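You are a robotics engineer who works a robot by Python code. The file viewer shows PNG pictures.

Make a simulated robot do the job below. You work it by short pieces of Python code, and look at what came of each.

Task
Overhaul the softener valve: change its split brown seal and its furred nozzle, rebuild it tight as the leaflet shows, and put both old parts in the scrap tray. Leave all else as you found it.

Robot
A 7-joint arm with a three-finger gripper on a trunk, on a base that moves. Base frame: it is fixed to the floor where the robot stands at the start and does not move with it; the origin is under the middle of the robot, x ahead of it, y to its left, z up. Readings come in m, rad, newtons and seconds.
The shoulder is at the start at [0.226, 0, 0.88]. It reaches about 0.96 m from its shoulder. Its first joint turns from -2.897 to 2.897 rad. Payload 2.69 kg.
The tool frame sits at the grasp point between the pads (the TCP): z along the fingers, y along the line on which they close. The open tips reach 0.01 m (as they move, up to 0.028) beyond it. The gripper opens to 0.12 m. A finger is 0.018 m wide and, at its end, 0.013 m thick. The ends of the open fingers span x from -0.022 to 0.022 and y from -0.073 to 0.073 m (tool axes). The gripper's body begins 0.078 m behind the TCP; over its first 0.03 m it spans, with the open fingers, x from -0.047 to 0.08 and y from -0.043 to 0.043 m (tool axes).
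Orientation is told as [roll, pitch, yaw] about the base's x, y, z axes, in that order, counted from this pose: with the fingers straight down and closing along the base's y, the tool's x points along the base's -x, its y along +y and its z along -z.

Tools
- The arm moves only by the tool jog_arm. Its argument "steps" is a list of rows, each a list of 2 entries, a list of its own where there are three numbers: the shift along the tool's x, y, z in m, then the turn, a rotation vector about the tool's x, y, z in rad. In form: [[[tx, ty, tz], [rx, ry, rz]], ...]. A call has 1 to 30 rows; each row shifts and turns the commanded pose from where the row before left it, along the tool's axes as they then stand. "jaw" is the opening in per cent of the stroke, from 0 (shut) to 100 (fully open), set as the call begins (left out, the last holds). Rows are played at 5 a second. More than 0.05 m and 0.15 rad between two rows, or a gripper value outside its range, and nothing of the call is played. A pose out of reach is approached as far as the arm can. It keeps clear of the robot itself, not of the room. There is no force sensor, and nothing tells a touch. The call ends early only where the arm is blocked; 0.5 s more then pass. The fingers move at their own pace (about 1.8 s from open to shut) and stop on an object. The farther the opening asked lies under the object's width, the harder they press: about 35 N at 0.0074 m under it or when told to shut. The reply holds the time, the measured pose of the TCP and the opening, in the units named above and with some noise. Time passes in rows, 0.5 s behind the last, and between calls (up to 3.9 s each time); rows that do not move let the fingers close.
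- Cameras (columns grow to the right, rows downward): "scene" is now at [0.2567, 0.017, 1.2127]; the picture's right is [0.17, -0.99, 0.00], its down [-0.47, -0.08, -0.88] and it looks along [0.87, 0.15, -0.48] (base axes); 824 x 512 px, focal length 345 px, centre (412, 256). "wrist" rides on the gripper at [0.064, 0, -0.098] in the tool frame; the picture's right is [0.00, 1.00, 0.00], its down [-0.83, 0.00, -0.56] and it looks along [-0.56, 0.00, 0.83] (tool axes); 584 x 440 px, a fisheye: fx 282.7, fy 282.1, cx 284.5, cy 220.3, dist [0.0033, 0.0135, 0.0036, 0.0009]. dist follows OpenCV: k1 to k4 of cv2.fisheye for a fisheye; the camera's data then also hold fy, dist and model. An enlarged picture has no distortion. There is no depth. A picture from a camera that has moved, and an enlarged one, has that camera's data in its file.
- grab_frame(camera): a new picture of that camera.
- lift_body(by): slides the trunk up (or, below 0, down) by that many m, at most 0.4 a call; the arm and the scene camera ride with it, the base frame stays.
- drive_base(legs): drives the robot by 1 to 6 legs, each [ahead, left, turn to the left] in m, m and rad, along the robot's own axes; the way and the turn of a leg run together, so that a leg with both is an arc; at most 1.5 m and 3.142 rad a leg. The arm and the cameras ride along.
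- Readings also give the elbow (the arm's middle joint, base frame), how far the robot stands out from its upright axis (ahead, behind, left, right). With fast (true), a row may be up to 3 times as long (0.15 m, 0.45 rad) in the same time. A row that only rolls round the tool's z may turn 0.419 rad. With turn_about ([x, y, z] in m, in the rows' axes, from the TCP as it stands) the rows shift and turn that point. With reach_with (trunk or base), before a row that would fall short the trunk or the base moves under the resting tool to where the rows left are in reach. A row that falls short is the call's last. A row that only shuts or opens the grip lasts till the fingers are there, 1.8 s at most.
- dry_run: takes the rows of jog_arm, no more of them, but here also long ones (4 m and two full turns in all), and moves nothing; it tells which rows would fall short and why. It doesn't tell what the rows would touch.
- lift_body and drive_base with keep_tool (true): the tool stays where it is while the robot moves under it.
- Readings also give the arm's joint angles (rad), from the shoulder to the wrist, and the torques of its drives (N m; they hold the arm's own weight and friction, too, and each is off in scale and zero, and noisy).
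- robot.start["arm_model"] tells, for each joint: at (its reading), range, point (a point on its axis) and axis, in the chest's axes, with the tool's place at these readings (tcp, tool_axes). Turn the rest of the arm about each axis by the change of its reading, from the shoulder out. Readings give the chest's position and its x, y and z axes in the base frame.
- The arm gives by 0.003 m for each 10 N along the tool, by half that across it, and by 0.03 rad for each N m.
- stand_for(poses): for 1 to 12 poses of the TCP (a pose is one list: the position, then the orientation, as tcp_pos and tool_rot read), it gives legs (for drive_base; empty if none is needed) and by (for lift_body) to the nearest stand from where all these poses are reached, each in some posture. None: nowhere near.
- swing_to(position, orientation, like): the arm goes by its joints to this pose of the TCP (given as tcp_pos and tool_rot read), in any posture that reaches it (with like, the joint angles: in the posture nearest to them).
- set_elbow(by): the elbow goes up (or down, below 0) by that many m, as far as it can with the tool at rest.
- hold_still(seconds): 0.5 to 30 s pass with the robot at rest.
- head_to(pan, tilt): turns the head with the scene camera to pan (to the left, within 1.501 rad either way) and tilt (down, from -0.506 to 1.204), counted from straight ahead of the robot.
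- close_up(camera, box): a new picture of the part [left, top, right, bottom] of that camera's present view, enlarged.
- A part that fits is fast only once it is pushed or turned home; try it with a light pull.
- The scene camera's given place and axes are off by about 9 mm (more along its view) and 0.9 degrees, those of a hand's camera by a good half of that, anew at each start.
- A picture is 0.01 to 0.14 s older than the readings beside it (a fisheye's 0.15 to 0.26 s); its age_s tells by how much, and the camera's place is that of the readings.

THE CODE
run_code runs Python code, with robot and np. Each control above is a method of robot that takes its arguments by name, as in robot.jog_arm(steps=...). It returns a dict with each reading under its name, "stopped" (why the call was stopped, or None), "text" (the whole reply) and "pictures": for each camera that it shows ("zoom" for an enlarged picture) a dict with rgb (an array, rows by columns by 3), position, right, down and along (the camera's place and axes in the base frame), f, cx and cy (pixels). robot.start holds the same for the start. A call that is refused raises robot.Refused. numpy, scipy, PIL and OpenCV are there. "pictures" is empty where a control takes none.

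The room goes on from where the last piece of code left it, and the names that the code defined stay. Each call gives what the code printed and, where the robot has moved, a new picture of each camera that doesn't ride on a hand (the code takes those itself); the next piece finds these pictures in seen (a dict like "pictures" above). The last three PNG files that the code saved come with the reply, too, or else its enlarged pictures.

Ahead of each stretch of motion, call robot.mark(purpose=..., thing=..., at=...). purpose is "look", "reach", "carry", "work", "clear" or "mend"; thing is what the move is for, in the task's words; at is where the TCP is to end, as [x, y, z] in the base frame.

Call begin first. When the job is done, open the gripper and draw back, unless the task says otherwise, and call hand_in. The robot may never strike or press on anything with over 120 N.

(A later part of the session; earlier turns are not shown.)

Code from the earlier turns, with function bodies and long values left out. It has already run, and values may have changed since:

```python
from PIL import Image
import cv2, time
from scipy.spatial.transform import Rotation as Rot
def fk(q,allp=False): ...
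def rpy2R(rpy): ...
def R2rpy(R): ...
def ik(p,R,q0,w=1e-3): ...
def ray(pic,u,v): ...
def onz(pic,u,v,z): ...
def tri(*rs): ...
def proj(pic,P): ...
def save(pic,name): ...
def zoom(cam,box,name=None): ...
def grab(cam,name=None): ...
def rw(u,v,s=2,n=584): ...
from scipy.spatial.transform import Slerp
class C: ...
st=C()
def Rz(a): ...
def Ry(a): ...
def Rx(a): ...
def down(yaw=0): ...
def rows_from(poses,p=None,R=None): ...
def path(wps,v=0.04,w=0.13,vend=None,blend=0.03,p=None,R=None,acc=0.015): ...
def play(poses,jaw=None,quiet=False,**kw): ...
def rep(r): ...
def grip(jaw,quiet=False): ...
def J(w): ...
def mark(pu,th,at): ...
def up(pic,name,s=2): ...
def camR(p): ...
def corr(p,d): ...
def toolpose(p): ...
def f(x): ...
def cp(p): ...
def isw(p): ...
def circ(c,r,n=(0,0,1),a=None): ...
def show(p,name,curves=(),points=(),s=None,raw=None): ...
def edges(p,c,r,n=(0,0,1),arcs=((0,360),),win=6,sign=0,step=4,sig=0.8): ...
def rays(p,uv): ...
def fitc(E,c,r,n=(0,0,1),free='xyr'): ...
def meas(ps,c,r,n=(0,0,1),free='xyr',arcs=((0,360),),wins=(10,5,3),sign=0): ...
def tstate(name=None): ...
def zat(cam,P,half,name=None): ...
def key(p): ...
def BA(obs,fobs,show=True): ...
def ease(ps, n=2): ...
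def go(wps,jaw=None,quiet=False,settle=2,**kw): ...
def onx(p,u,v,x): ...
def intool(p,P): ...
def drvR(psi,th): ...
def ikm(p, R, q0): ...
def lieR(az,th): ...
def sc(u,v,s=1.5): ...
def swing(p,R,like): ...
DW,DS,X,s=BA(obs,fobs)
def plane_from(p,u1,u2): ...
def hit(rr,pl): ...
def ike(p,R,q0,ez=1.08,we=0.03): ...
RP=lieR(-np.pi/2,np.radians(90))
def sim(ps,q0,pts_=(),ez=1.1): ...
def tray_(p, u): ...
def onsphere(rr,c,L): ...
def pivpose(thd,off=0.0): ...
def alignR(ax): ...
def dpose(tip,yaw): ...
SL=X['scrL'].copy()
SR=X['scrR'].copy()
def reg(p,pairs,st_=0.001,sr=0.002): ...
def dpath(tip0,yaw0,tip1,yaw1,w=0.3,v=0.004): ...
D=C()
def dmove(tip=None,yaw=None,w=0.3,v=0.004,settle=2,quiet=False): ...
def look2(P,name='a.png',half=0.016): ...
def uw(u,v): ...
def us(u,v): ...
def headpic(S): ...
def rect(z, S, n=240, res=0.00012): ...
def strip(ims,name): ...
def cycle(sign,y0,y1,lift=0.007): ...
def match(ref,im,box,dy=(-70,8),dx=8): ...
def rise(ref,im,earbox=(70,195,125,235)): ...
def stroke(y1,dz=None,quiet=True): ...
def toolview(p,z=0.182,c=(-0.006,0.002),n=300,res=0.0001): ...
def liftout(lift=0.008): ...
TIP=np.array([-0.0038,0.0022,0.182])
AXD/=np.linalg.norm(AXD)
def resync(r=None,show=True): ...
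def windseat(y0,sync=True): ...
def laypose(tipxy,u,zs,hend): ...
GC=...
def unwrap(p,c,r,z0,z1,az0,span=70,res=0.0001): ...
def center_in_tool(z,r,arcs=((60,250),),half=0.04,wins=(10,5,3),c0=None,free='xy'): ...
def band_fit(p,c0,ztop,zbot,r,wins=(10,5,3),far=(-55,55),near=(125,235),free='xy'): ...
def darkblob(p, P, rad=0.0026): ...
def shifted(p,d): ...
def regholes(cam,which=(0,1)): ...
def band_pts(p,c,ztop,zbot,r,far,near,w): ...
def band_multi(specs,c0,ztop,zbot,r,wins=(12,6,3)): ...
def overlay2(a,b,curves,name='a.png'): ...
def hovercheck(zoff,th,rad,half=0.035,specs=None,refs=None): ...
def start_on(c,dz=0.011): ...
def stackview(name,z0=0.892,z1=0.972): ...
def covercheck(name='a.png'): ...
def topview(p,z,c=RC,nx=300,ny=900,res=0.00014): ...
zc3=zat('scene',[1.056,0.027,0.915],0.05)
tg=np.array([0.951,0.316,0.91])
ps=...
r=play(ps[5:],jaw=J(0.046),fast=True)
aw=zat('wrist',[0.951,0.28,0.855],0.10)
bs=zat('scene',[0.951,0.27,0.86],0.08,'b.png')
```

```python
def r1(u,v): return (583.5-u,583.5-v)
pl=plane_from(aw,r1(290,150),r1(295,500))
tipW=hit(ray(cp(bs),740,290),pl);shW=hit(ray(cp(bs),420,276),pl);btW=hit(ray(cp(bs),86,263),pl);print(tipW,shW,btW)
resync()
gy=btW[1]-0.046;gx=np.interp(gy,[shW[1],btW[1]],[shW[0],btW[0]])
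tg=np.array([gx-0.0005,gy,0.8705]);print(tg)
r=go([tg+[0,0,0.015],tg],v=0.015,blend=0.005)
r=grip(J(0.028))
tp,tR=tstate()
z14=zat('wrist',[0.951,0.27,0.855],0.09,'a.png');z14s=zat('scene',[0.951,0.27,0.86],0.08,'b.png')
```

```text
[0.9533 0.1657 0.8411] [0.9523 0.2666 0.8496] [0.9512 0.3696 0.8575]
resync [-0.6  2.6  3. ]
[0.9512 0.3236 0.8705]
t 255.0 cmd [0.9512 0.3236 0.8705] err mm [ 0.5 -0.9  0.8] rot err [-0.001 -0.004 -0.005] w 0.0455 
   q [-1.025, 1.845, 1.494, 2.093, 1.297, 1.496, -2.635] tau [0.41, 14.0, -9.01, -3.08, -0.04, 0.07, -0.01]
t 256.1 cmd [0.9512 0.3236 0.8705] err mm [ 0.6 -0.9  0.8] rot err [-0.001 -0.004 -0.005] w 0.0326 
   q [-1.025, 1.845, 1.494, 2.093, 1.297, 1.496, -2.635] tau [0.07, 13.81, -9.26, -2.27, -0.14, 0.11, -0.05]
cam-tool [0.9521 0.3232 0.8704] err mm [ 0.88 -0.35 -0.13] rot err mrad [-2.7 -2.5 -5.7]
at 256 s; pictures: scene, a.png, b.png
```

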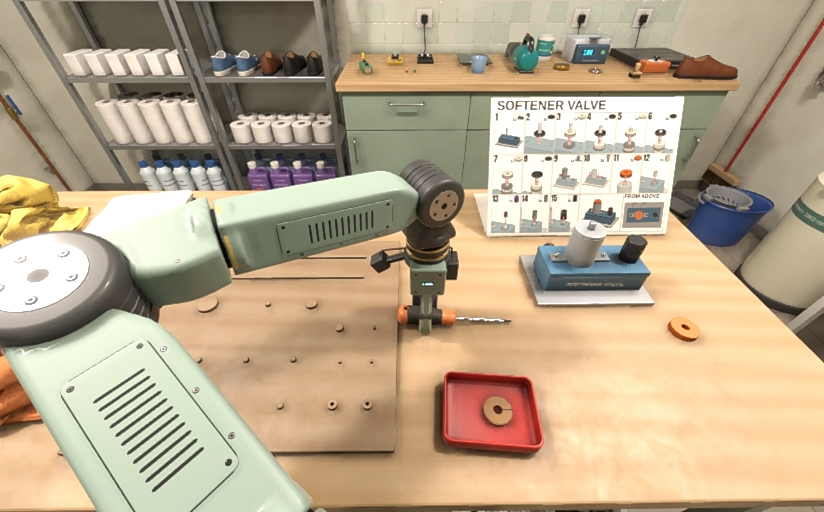

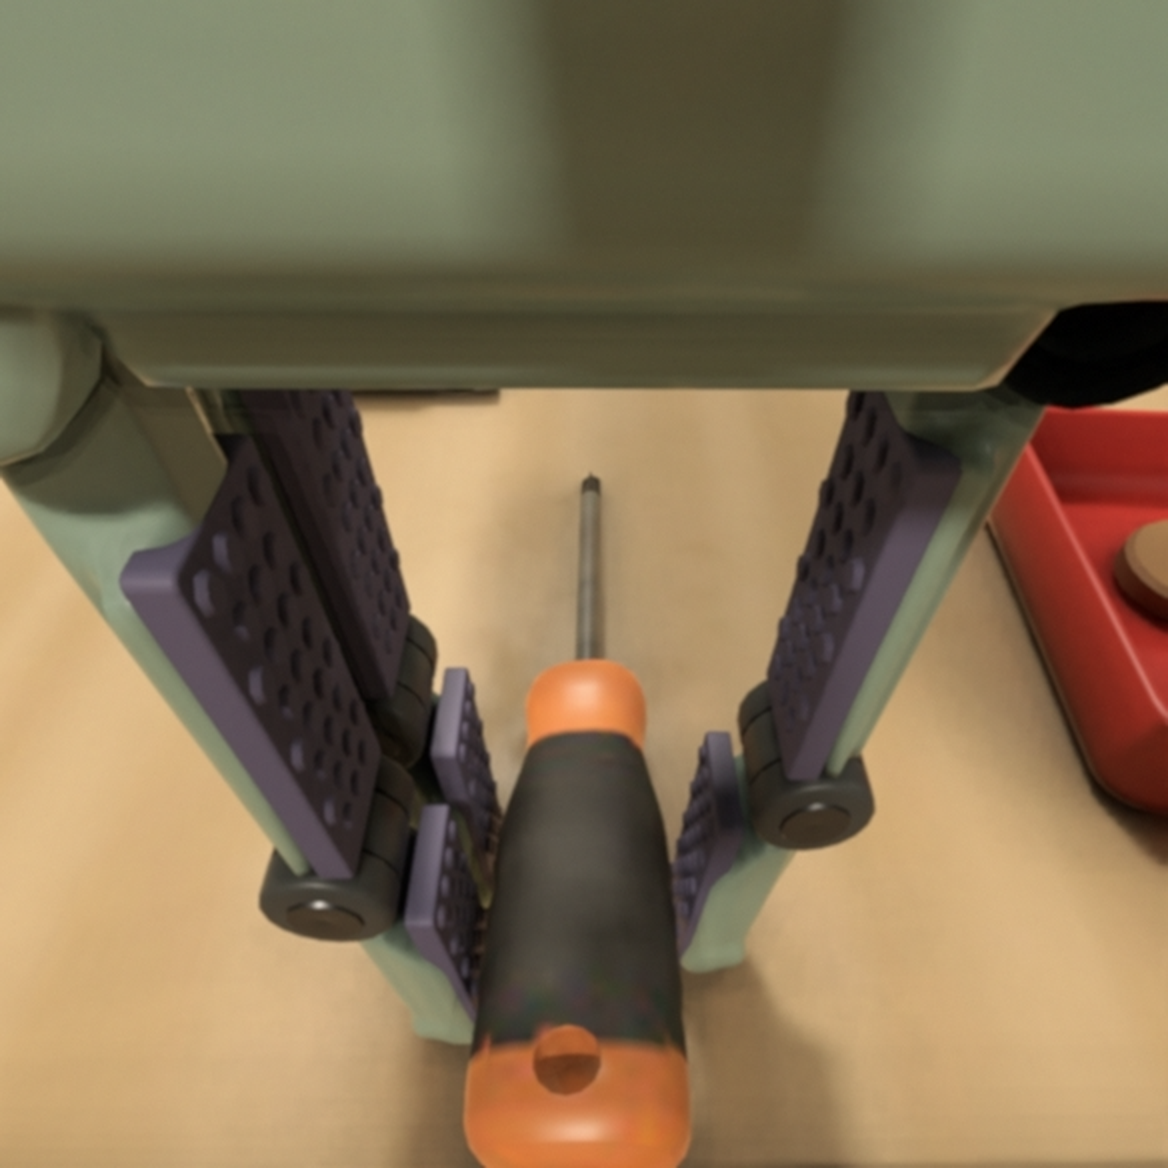

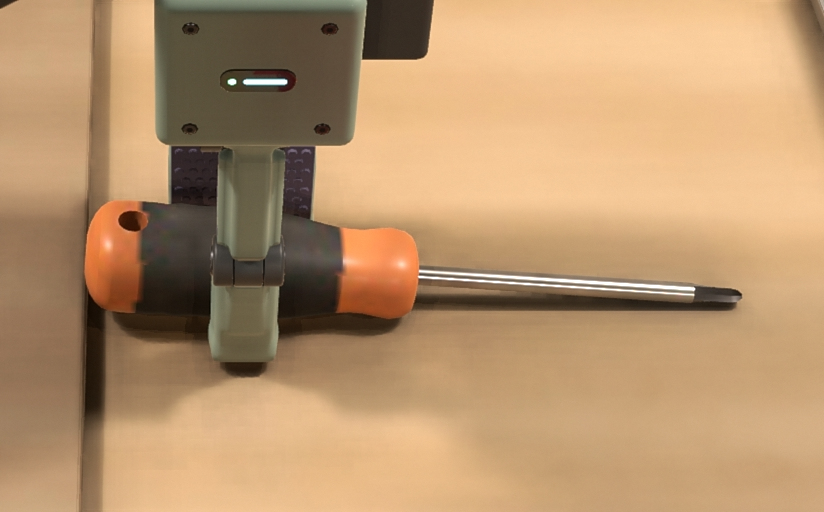

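```python
pl=plane_from(z14,rw(591,480),rw(577,1100))
tipW=hit(ray(cp(z14s),742,295),pl);shW=hit(ray(cp(z14s),420,275),pl)
TIPc=tR.T@(tipW-tp);AXc=tR.T@(tipW-shW);AXc/=np.linalg.norm(AXc);PV=TIPc-AXc*(TIPc[0]/AXc[0]);print(tipW,TIPc,AXc,PV)
PV=np.array([0,0,PV[2]]);LT=np.linalg.norm(TIPc-PV)
hz=0.0;hv=np.array([1.,0,0]);th0=np.arctan2(-AXc[0],AXc[2]);thd0=np.degrees(th0)
R1=drvR(hz,th0);yv=R1[:,1];print(yv,thd0,LT)
PVW=np.array([1.0947+0.003,0.080,0.883+LT])
Pa=pivpose(thd0,0.012)[0]
sl=Slerp([0,1],Rot.from_matrix([RP,R1]))
wp=[(st.p+[0,0,0.04],RP),(st.p+[0.0,0.0,0.13],sl(0.2).as_matrix()),(Pa+[-0.03,0.10,0.07],sl(0.8).as_matrix()),(Pa+[0,0.005,0.05],R1),(Pa,R1)]
ps=ease(path(wp,blend=[0.02,0.08,0.06,0.02],v=0.04,w=0.13,acc=0.008),1)
CH=np.array(st.last['chest position'])
o=sim(ps,st.last['joint angles'],[TIPc]);print(np.round(o[::2],2))
ps2=path([pivpose(thd0-6,0.004)]+[pivpose(t) for t in np.linspace(thd0-12,0,8)],p=ps[-1][0],R=ps[-1][1],v=0.02,w=0.11,blend=0.01)
print(np.round(sim(ps2,o[-1,:7])[::3],2))
print(len(ps),len(ps2),robot.dry_run(steps=rows_from(ps[::2]+ps2[1::2]))['text'])
```

```text
[0.9493 0.1664 0.8437] [-0.1568 -0.002   0.0271] [-0.9969 -0.015   0.0777] [0.     0.0004 0.0149]
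[ 0. -1.  0.] 85.54547426471102 0.15726224349859316
[[-1.03  1.85  1.47  2.09  1.28  1.51 -2.64  0.    1.13  1.12  0.95  0.17  0.85]
 [-1.03  1.88  1.38  2.08  1.24  1.59 -2.62  0.    1.14  1.16  0.95  0.17  0.89]
 [-1.    1.93  1.26  2.11  1.31  1.7  -2.56  0.    1.16  1.2   0.93  0.17  0.92]
 [-0.91  1.98  1.2   2.11  1.43  1.79 -2.48  0.    1.18  1.23  0.93  0.17  0.93]
 [-0.82  2.01  1.2   2.13  1.6   1.83 -2.39  0.    1.19  1.23  0.95  0.16  0.93]
 [-0.73  2.03  1.23  2.14  1.79  1.85 -2.27  0.01  1.19  1.22  0.97  0.16  0.94]
 [-0.65  2.03  1.26  2.14  2.01  1.85 -2.12  0.01  1.19  1.21  1.    0.15  0.94]
 [-0.59  2.    1.31  2.16  2.24  1.82 -1.95  0.    1.18  1.19  1.03  0.15  0.95]
 [-0.49  1.96  1.41  2.13  2.49  1.75 -1.81  0.    1.17  1.15  1.07  0.12  0.94]
 [-0.41  1.98  1.57  2.11  2.69  1.64 -1.79  0.01  1.17  1.11  1.11  0.09  0.93]
 [-0.36  2.    1.69  2.11  2.72  1.64 -1.89  0.01  1.17  1.07  1.11  0.08  0.89]
 [-0.35  2.01  1.72  2.11  2.72  1.64 -1.92  0.01  1.17  1.06  1.11  0.08  0.88]]
[[-0.37  1.98  1.65  2.11  2.65  1.64 -1.86  0.    1.16  1.08]
 [-0.39  1.88  1.42  2.01  2.33  1.64 -1.6   0.    1.14  1.15]
 [-0.35  1.86  1.29  1.81  2.01  1.68 -1.41  0.    1.14  1.22]
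 [-0.28  1.9   1.28  1.53  1.71  1.73 -1.24  0.    1.15  1.26]
 [-0.17  1.96  1.38  1.18  1.42  1.81 -1.06  0.    1.17  1.29]]
23 15 every row is in reach
at 256 s; pictures: scene
```

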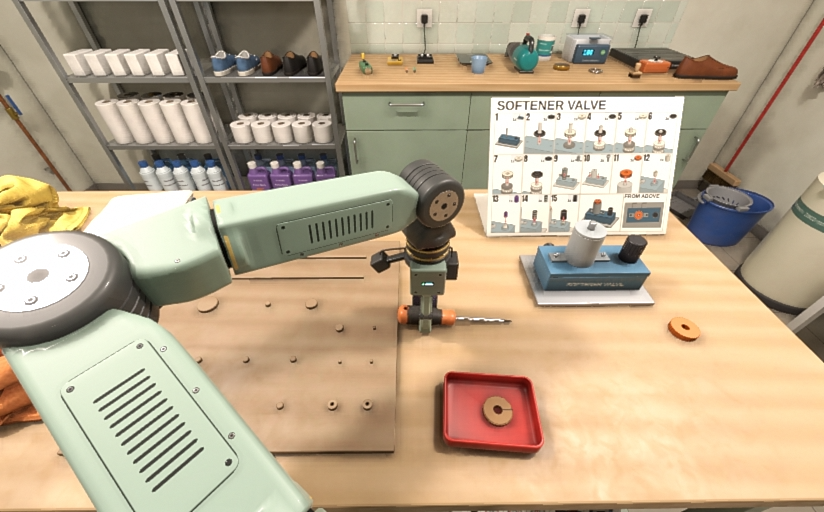

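```python
for p,R in ps: print(np.round(p,4), np.round(R[:,2],2), np.round(p+R@TIPc,4))
print()
for p,R in ps2: print(np.round(p,4), np.round(R[:,2],2), np.round(R[:,0],2))
print(hz,hv,PVW)
s=grab('scene','s.png'); w=grab('wrist'); up(w,'w.png')
```

```text
[0.9512 0.3236 0.8804] [ 0. -0. -1.] [0.9492 0.1668 0.8533]
[0.9512 0.3236 0.8981] [ 0. -0. -1.] [0.9492 0.1668 0.871 ]
[0.9512 0.3236 0.9199] [ 0.02  0.02 -1.  ] [0.9459 0.1676 0.889 ]
[0.9512 0.3236 0.9437] [ 0.09  0.08 -0.99] [0.9379 0.1704 0.9028]
[0.9526 0.3218 0.9716] [ 0.17  0.14 -0.98] [0.9309 0.1734 0.9186]
[0.9616 0.3105 0.9992] [ 0.25  0.19 -0.95] [0.9328 0.1683 0.9338]
[0.9685 0.3018 1.0114] [ 0.34  0.24 -0.91] [0.9341 0.1672 0.9338]
[0.9769 0.2911 1.0234] [ 0.42  0.27 -0.87] [0.9384 0.1655 0.9336]
[0.987  0.2784 1.0351] [ 0.5   0.3  -0.81] [0.9459 0.1628 0.9338]
[0.9986 0.2637 1.0468] [ 0.58  0.31 -0.75] [0.9567 0.1591 0.9344]
[1.0105 0.2487 1.0584] [ 0.66  0.32 -0.68] [0.9694 0.1559 0.9359]
[1.0224 0.2336 1.07  ] [ 0.73  0.31 -0.61] [0.9837 0.1532 0.9383]
[1.0343 0.2186 1.0816] [ 0.8   0.29 -0.53] [0.9996 0.1508 0.9419]
[1.0455 0.2033 1.0914] [ 0.85  0.26 -0.45] [1.0164 0.1484 0.945 ]
[1.0555 0.1874 1.0984] [ 0.9   0.22 -0.37] [1.0334 0.1453 0.9466]
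[1.0667 0.1662 1.1032] [ 0.94  0.17 -0.29] [1.0529 0.1366 0.9475]
[1.0783 0.1373 1.1023] [ 0.97  0.12 -0.21] [1.0741 0.1198 0.9442]
[1.0875 0.1083 1.0963] [ 0.99  0.05 -0.14] [1.0935 0.1019 0.9375]
[1.0935 0.0889 1.0871] [ 1.    0.   -0.08] [1.1083 0.0908 0.9287]
[1.0949 0.0824 1.0649] [ 1.    0.   -0.08] [1.1097 0.0843 0.9065]
[1.0949 0.0808 1.0493] [ 1.    0.   -0.08] [1.1097 0.0827 0.8909]
[1.0949 0.08   1.0416] [ 1.    0.   -0.08] [1.1097 0.082  0.8832]
[1.0949 0.08   1.0414] [ 1.    0.   -0.08] [1.1097 0.082  0.883 ]

[1.0898 0.08   1.0424] [ 0.99  0.   -0.15] [0.15 0.   0.99]
[1.0847 0.08   1.044 ] [ 0.97  0.   -0.25] [0.25 0.   0.97]
[1.0839 0.08   1.0454] [ 0.94  0.   -0.35] [0.35 0.   0.94]
[1.0845 0.08   1.0469] [ 0.9   0.   -0.45] [0.45 0.   0.9 ]
[1.0852 0.08   1.0482] [ 0.84  0.   -0.54] [0.54 0.   0.84]
[1.0861 0.08   1.0495] [ 0.78  0.   -0.62] [0.62 0.   0.78]
[1.0872 0.08   1.0506] [ 0.71  0.   -0.7 ] [0.7  0.   0.71]
[1.0883 0.08   1.0517] [ 0.64  0.   -0.77] [0.77 0.   0.64]
[1.0896 0.08   1.0526] [ 0.55  0.   -0.83] [0.83 0.   0.55]
[1.0909 0.08   1.0534] [ 0.46  0.   -0.89] [0.89 0.   0.46]
[1.0923 0.08   1.054 ] [ 0.36  0.   -0.93] [0.93 0.   0.36]
[1.0938 0.08   1.0545] [ 0.27  0.   -0.96] [0.96 0.   0.27]
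[1.0953 0.08   1.0549] [ 0.16  0.   -0.99] [0.99 0.   0.16]
[1.0968 0.08   1.055 ] [ 0.06  0.   -1.  ] [1.   0.   0.06]
[1.0977 0.08   1.0551] [ 0.  0. -1.] [1. 0. 0.]
0.0 [1. 0. 0.] [1.0977 0.08   1.0403]
at 256 s; pictures: s.png, w.png
```

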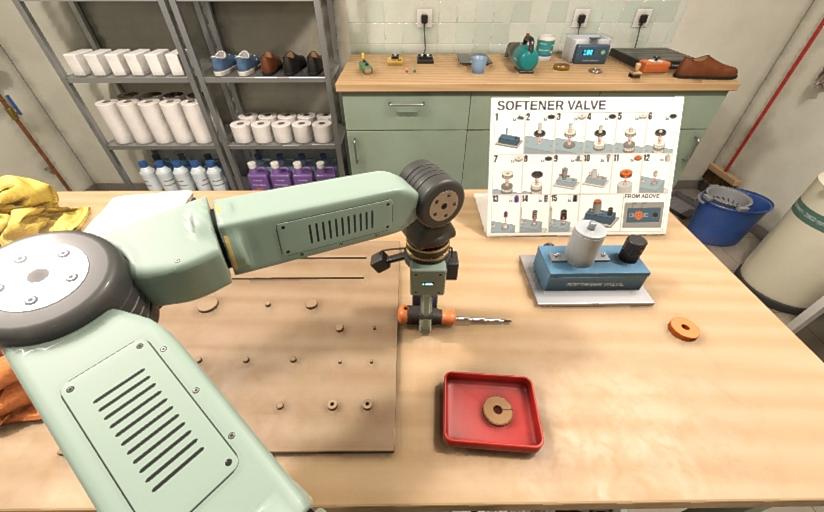

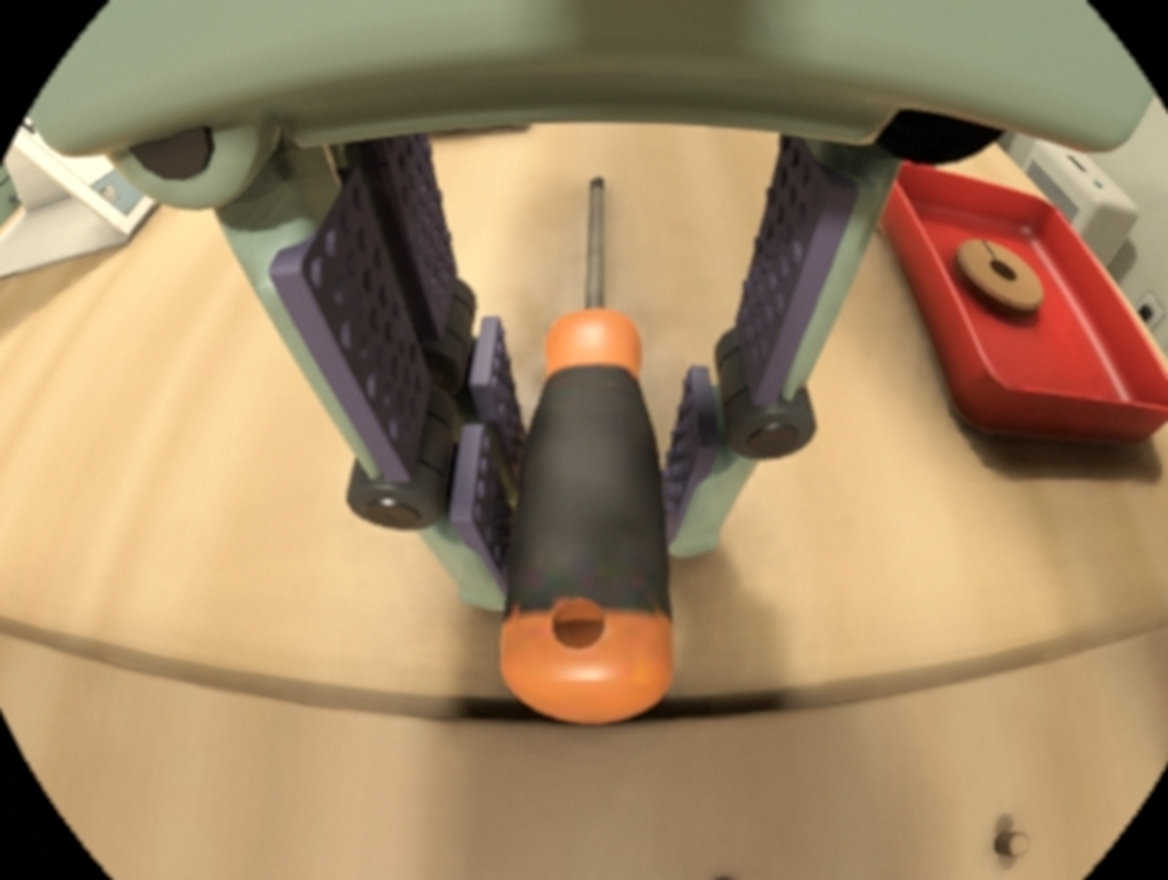

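```python
mark('carry','screwdriver',ps[-1][0])
r=play(ps)
w=grab('wrist');up(w,'w.png')
z=zat('scene',np.array([1.09,0.08,0.96]),0.12,'z.png')
```

```text
t 261.0 cmd [1.0949 0.08   1.0414] err mm [ 0.9 -1.7  0.2] rot err [-0.     0.004  0.001] w 0.0326 
   q [-0.361, 1.925, 1.662, 2.1, 2.765, 1.665, -1.833] tau [0.43, 15.72, -10.06, -3.54, 1.7, 0.6, -0.11]
at 261 s; pictures: scene, w.png, z.png
```

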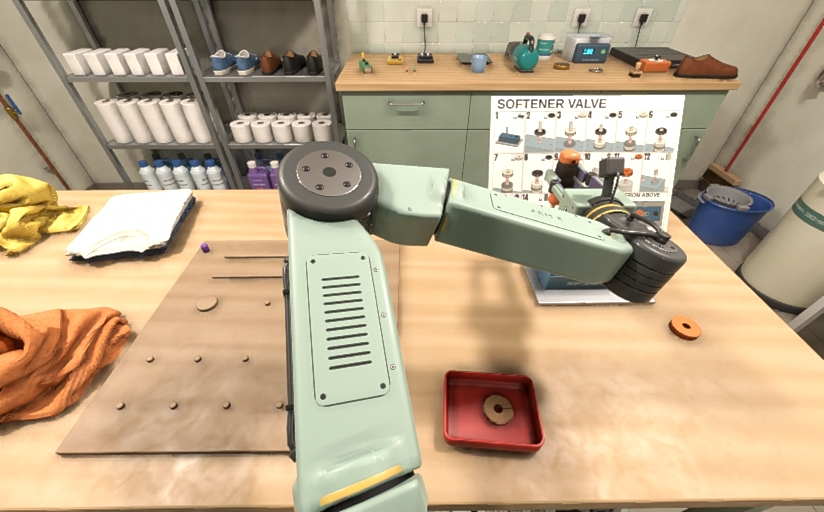

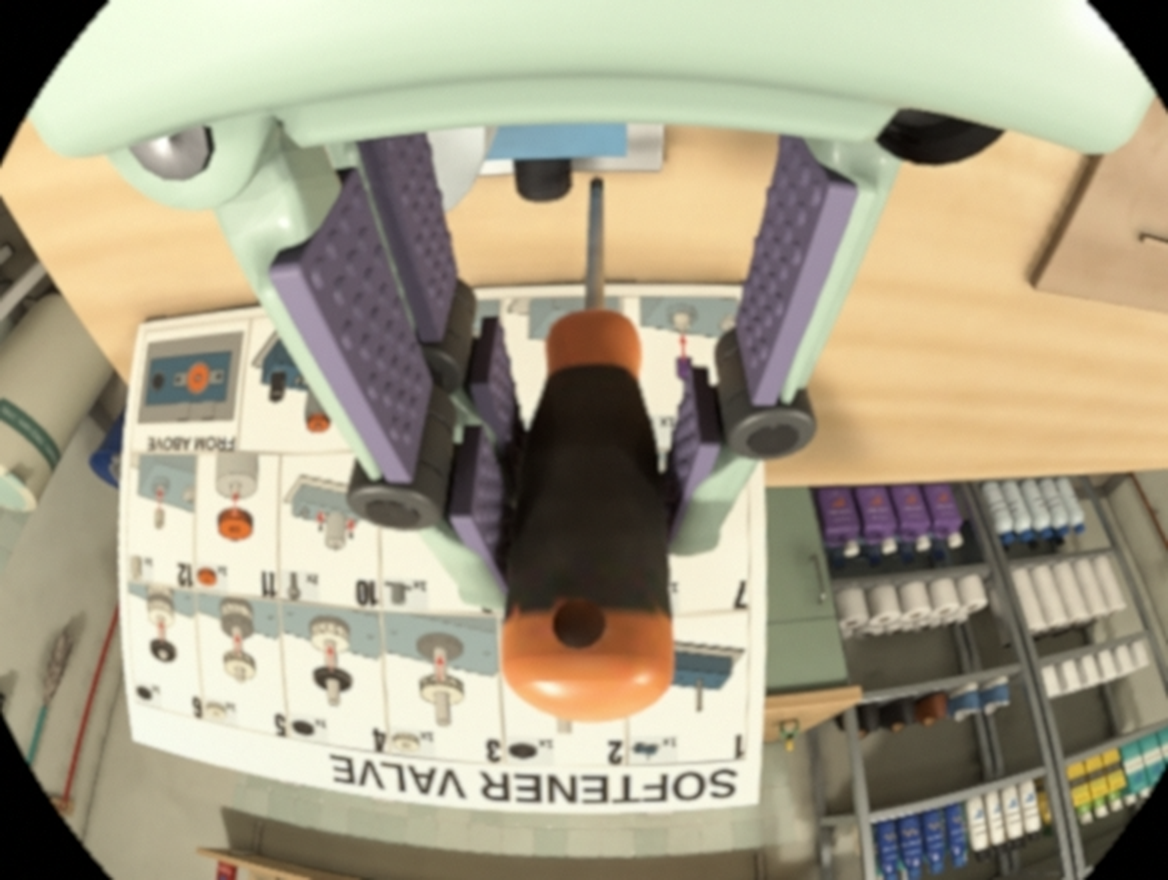

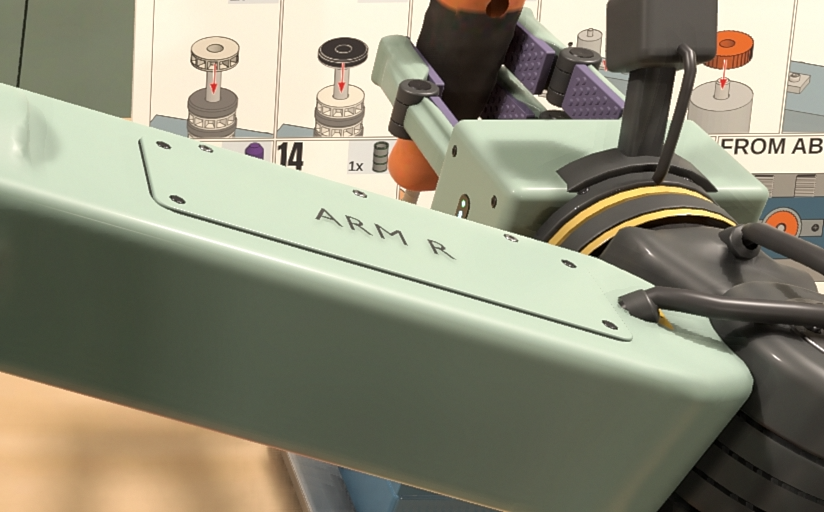

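```python
mark('work','screwdriver',ps2[-1][0])
r=play(ps2[:8])
w=grab('wrist');up(w,'w.png')
z=zat('scene',np.array([1.09,0.08,0.96]),0.12,'z.png')
```

```text
t 263.5 cmd [1.0883 0.08   1.0517] err mm [ 1.1 -1.8 -0.3] rot err [ 0.003  0.001 -0.005] w 0.0318 
   q [-0.33, 1.901, 1.299, 1.707, 1.885, 1.665, -1.349] tau [0.31, 17.87, -10.33, -3.33, 0.96, -0.22, -0.06]
at 264 s; pictures: scene, w.png, z.png
```

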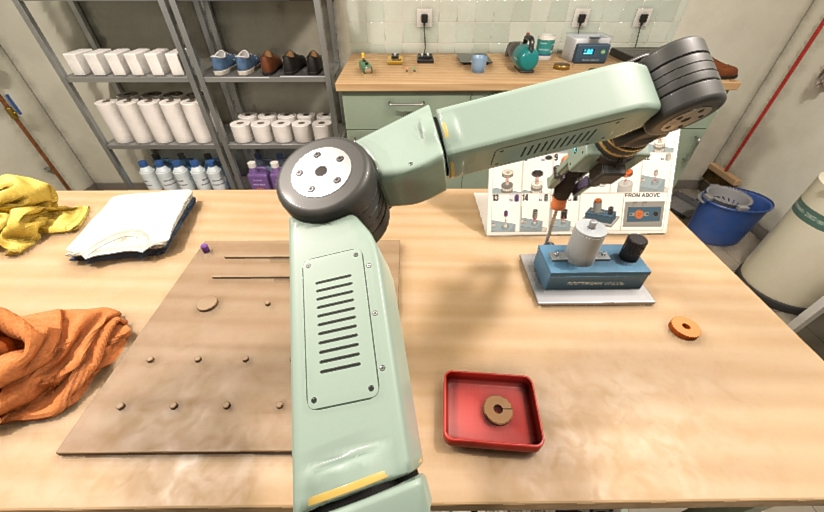

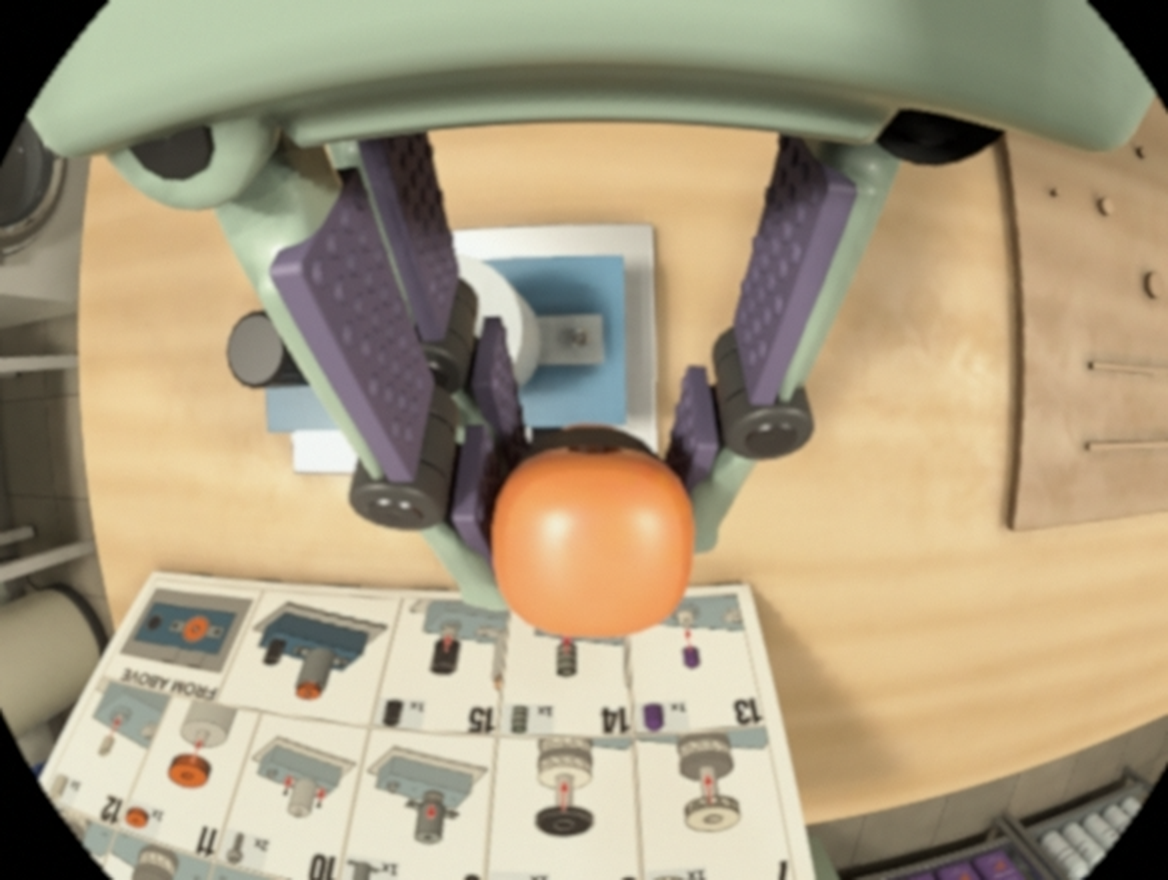

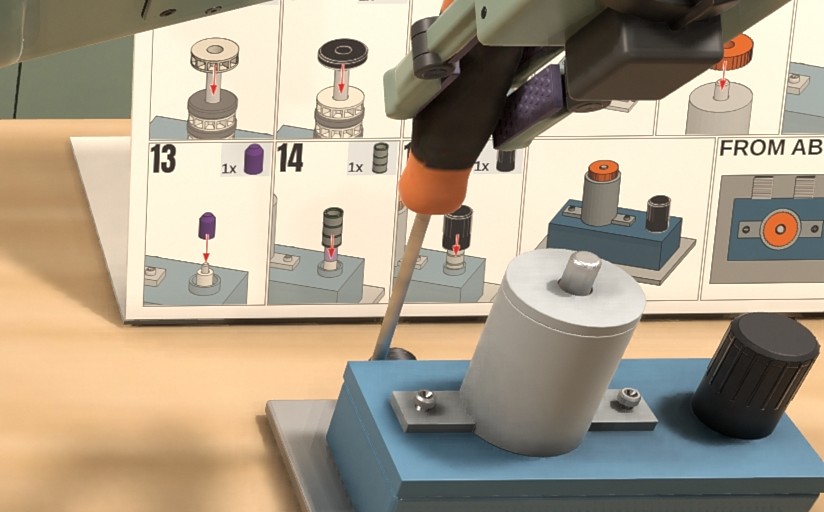

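```python
r=play(ease(ps2[8:],1))
w=grab('wrist');up(w,'w.png')
z=zat('scene',np.array([1.09,0.08,0.98]),0.12,'z.png')
```

```text
t 266.0 cmd [1.0977 0.08   1.0551] err mm [ 0.7 -2.3 -1.7] rot err [ 0.001  0.001 -0.003] w 0.0318 
   q [-0.044, 1.908, 1.321, 0.918, 1.44, 1.967, -0.942] tau [0.42, 22.78, -7.55, -1.31, -0.31, 0.22, -0.05]
at 266 s; pictures: scene, w.png, z.png
```

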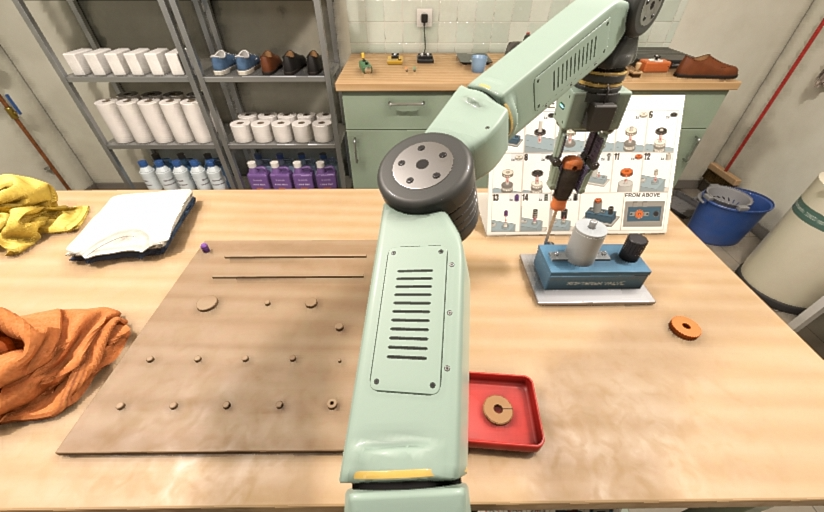

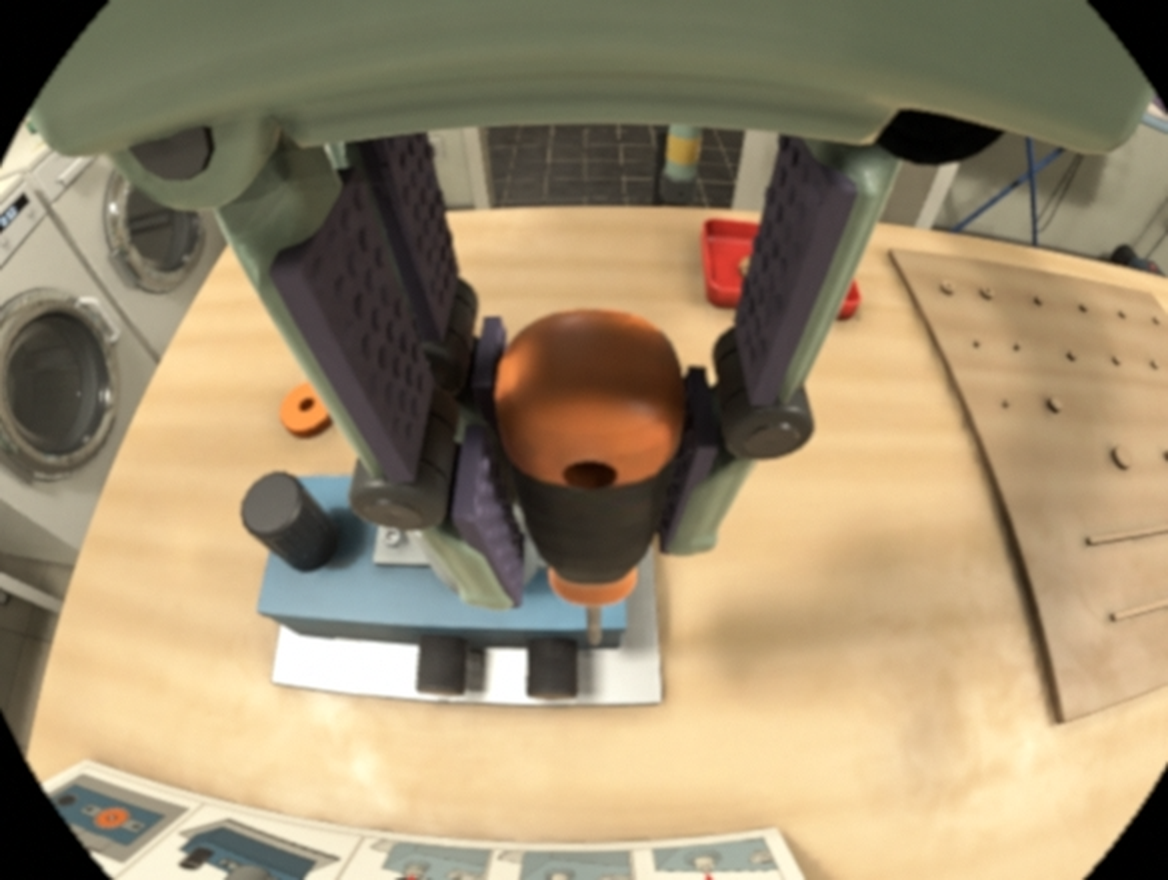

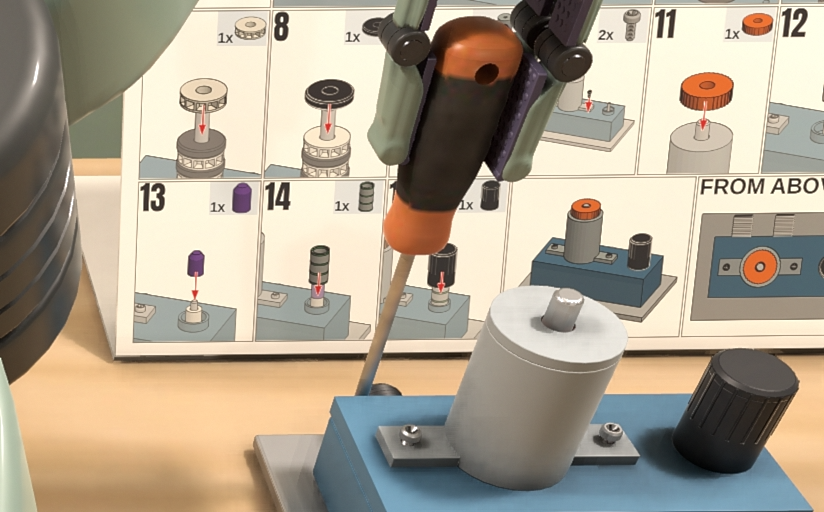

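```python
print(TIP,AXD,SL,SR,D.__dict__)
tgt=np.array([SL[0]+0.004,SL[1]+0.002,0.926+0.175])
mark('carry','screwdriver',tgt)
grip(J(0.02),quiet=True)
r=go([(np.array([1.0985,0.080,1.085]),down(np.pi)),(np.array([1.09,0.079,tgt[2]]),down(np.pi)),(tgt,down(np.pi))],blend=0.015)
a,b=look2(np.array([SL[0],SL[1],0.918]),'a.png',0.02)
w=grab('wrist');up(w,'w.png')
```

```text
[-0.0038  0.0022  0.182 ] [0.     0.0176 0.9998] [1.0551 0.0718 0.9076] [ 1.056  -0.0179  0.9076] {'tip': array([ 1.056 , -0.0179,  0.9068]), 'yaw': np.float64(4.81710873550435), 'seat': array([ 1.056 , -0.0179,  0.9067])}
t 268.1 cmd [1.0591 0.0738 1.101 ] err mm [ 0.5 -2.  -2.3] rot err [ 0.002  0.007 -0.002] w 0.0318 
   q [-0.065, 1.983, 1.297, 0.993, 1.344, 2.014, -1.037] tau [0.02, 21.13, -7.89, -1.45, -0.13, -0.14, -0.07]
at 268 s; pictures: scene, a.png, w.png
```

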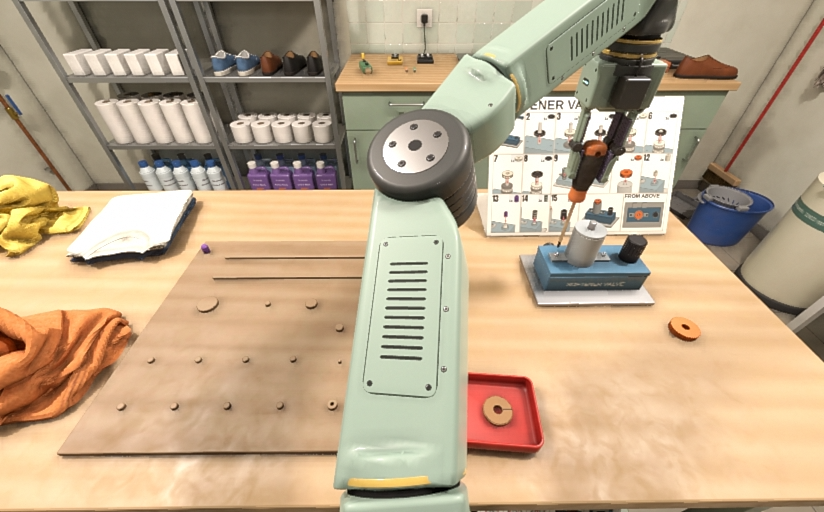

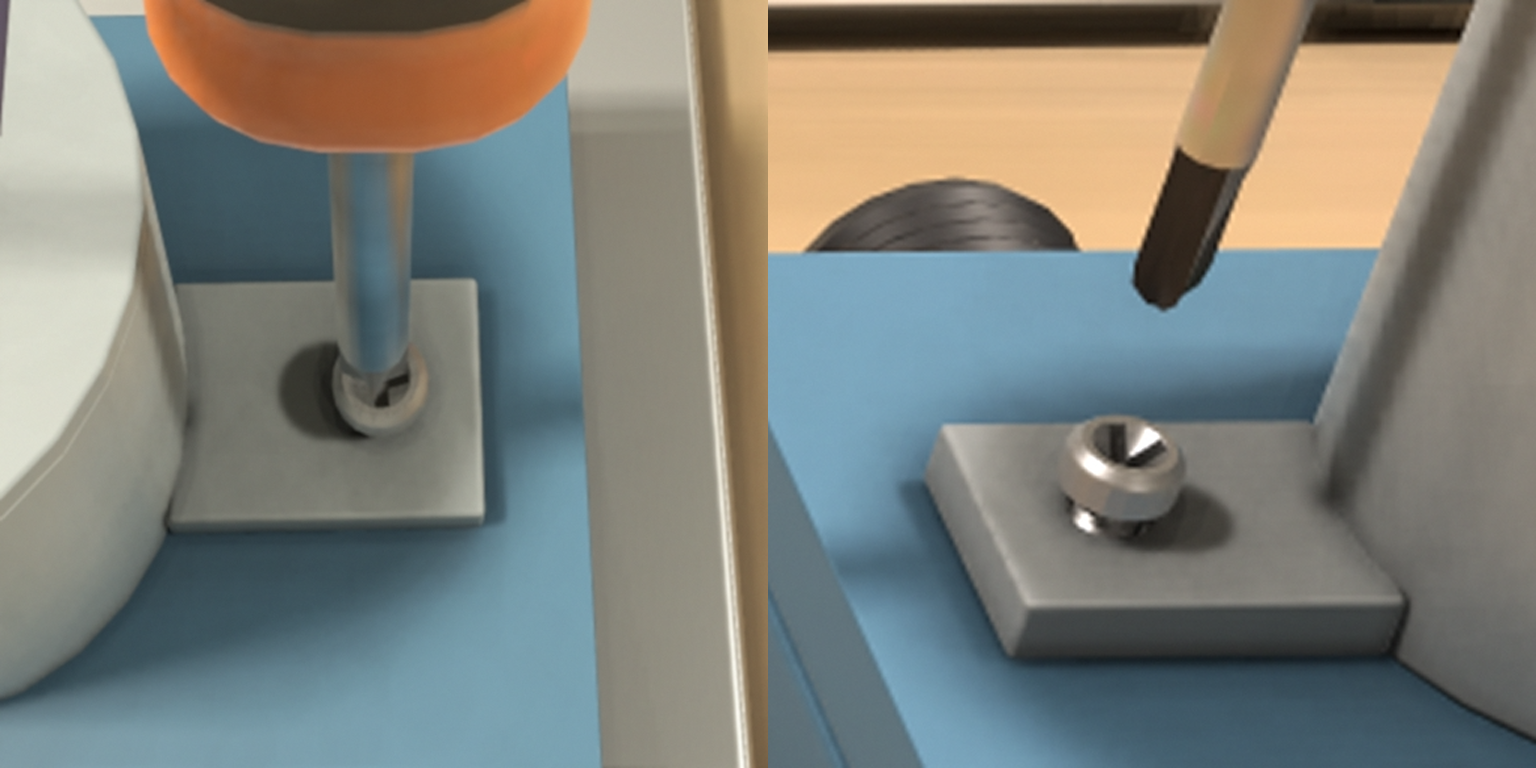

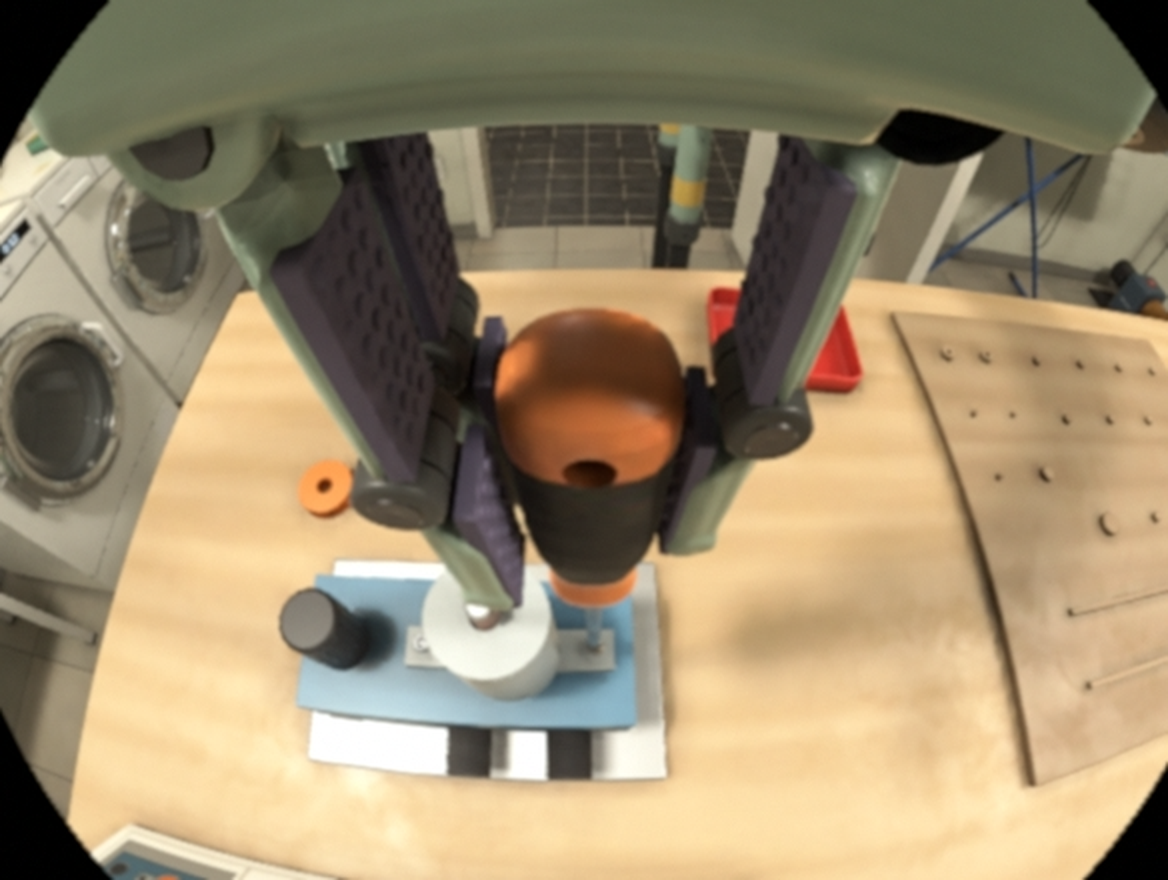

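```python
zs_=zat('scene',np.array([SL[0],SL[1],0.99]),0.09,'z.png')
zw_=zat('wrist',np.array([SL[0],SL[1],0.918]),0.014,'zw.png')
print(zw_['rgb'].shape)
```

```text
(584, 584, 3)
at 268 s; pictures: z.png, zw.png
```

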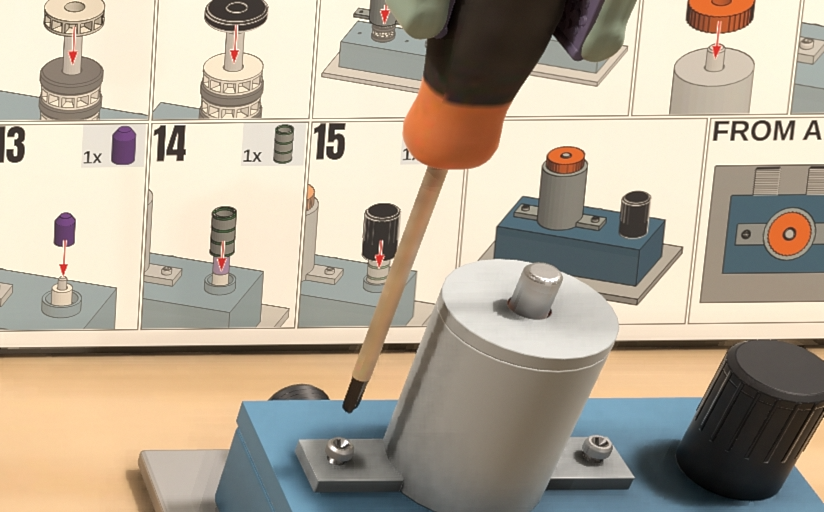

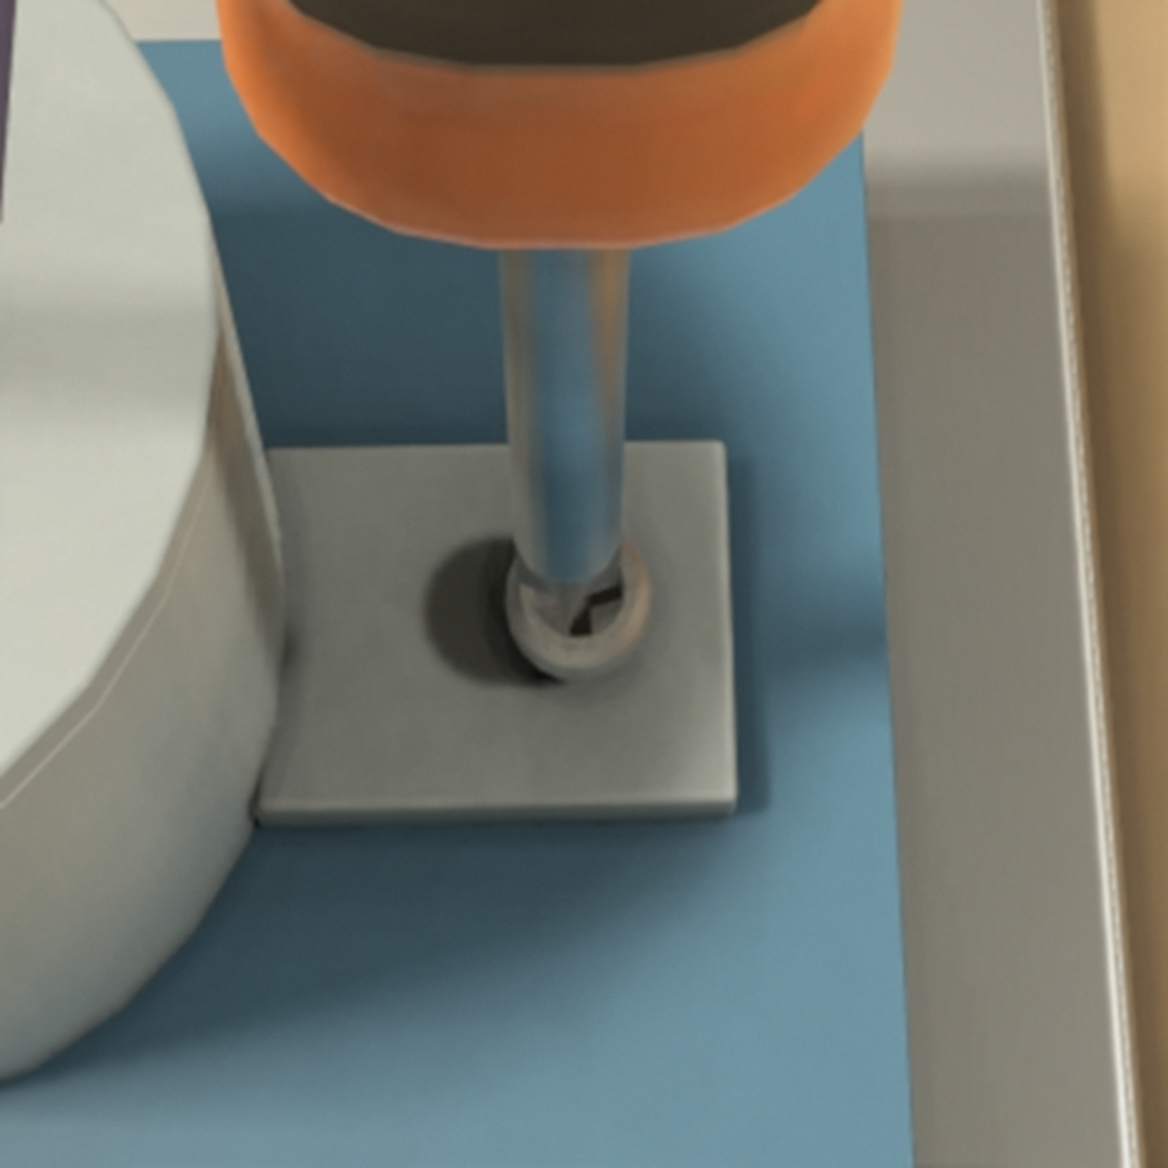

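```python
print({k:np.round(v,4) for k,v in X.items()})
print(np.round(proj(cp(zw_),np.array([X['earLF'],X['earLB']])),1), rw(725,441,2,584), rw(735,803,2,584))
print(np.round(proj(cp(b),np.array([X['earLF'],X['earLB']])),1), us(1028,603), us(944,425))
zw2=reg(zw_,[(X['earLF'],np.array(rw(725,441))),(X['earLB'],np.array(rw(735,803)))])
b2=reg(b,[(X['earLF'],np.array(us(1028,603))),(X['earLB'],np.array(us(944,425)))])
E,e=tri(ray(cp(zw2),*rw(567,532)),ray(cp(b2),*us(1214.5,156)));print('shaft end',E,e)
H,e=tri(ray(cp(zw2),*rw(579,600)),ray(cp(b2),*us(1125,443)));print('head',H,e)
pl=plane_from(zw2,rw(564,250),rw(567,532))
T=hit(ray(cp(b2),*us(1164,305)),pl);print('tip',T)
U=hit(ray(cp(zs_),436,170),pl);E2=hit(ray(cp(zs_),359,380),pl);print(U,E2,(U-E2)/np.linalg.norm(U-E2))
tp=np.array(st.last['tcp_pos']);print(tp,'E in tool',st.R.T@(E-tp),'T',st.R.T@(T-tp),intool(zw2,E),intool(zw2,T),intool(zw_,E))
tstate()
```

```text
{'boardBR': array([1.1738, 0.3709, 0.8472]), 'boardFR': array([0.7344, 0.3678, 0.8466]), 'bodyBL': array([1.0946, 0.0921, 0.8979]), 'bodyBR': array([ 1.0965, -0.0933,  0.8974]), 'bodyFL': array([1.0153, 0.0912, 0.8978]), 'bodyFR': array([ 1.017 , -0.0932,  0.8979]), 'earLB': array([1.066 , 0.0818, 0.9039]), 'earLF': array([1.0442, 0.0817, 0.9037]), 'earRB': array([ 1.0667, -0.0278,  0.9044]), 'earRF': array([ 1.0451, -0.0277,  0.9044]), 'holdA': array([0.7952, 0.4087, 0.8549]), 'holdB': array([0.795 , 0.4587, 0.855 ]), 'peg1': array([0.7947, 0.5334, 0.8524]), 'peg2': array([0.8692, 0.5336, 0.8527]), 'plateFL': array([0.9863, 0.1105, 0.8485]), 'plateFR': array([ 0.9882, -0.108 ,  0.8481]), 'railB': array([1.1142, 0.4401, 0.8538]), 'railF': array([1.0543, 0.4396, 0.8536]), 'rodtop': array([1.056 , 0.0267, 0.9835]), 'scrL': array([1.0551, 0.0718, 0.9076]), 'scrR':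 array([ 1.056 , -0.0179,  0.9076]), 'sealN': array([0.883 , 0.5688, 0.8562]), 'tabR': array([ 0.6834, -0.3227,  0.8369]), 'wheelP': array([ 0.9308, -0.1293,  0.8497])}
[[216.  356.3]
 [212.1 175.9]] (220.75, 362.75) (215.75, 181.75)
[[324.1 405.7]
 [268.4 282.7]] (329.16666666666663, 401.8333333333333) (273.1666666666667, 283.1666666666667)
shaft end [1.058  0.0719 0.9376] [0.0004 0.0004]
head [1.0556 0.0723 0.9107] [0.0001 0.0001]
tip [1.0589 0.0715 0.9221]
[1.0591 0.0716 1.0199] [1.0593 0.0715 0.9363] [-0.0024  0.0004  1.    ]
[1.0596 0.0718 1.0987] E in tool [-0.0016 -0.0001  0.1611] T [-0.0007  0.0003  0.1766] [-0.0022  0.      0.1625] [-0.0012  0.0004  0.178 ] [-0.0015 -0.0005  0.1628]
cam-tool [1.06   0.0712 1.1004] err mm [ 0.93 -2.63 -0.6 ] rot err mrad [1.2 3.1 0.5]
at 268 s; pictures: none, as the robot has not moved
```

```python
def at_x(rr,x): o,d=rr;return o+d*(x-o[0])/d[0]
def at_z(rr,z): o,d=rr;return o+d*(z-o[2])/d[2]
def rww(u,v): return (583.5-(u+0.5)/2,439.5-(v+0.5)/2)
print('butt',at_x(tray_(w,rww(589.5,390)),-0.001))
print('ferrule',at_x(tray_(w,rww(593.5,578)),-0.001))
print('ferrule z',at_x(tray_(zw_,rw(559,10)),-0.001))
print('shaft',at_x(tray_(zw_,rw(564,255)),-0.0015),at_x(tray_(zw_,rw(567,532)),-0.0015), at_z(tray_(zw_,rw(567,532)),0.162))
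# scene: centre line of handle
pl2=plane_from(zw_,rw(564,250),rw(567,532))
zs2=zat('scene',np.array([1.059,0.072,1.09]),0.06,'z.png')
Image.fromarray(cv2.resize(toolview(zw_,0.162,(0,0)),None,fx=3,fy=3)).save('tv.png')
```

```text
butt [-0.001  -0.     -0.0199]
ferrule [-0.001  -0.0004  0.0736]
ferrule z [-0.001   0.0003  0.0723]
shaft [-0.0015  0.0003  0.1065] [-0.0015  0.0004  0.1589] [-0.0022  0.0004  0.162 ]
at 268 s; pictures: z.png, tv.png
```

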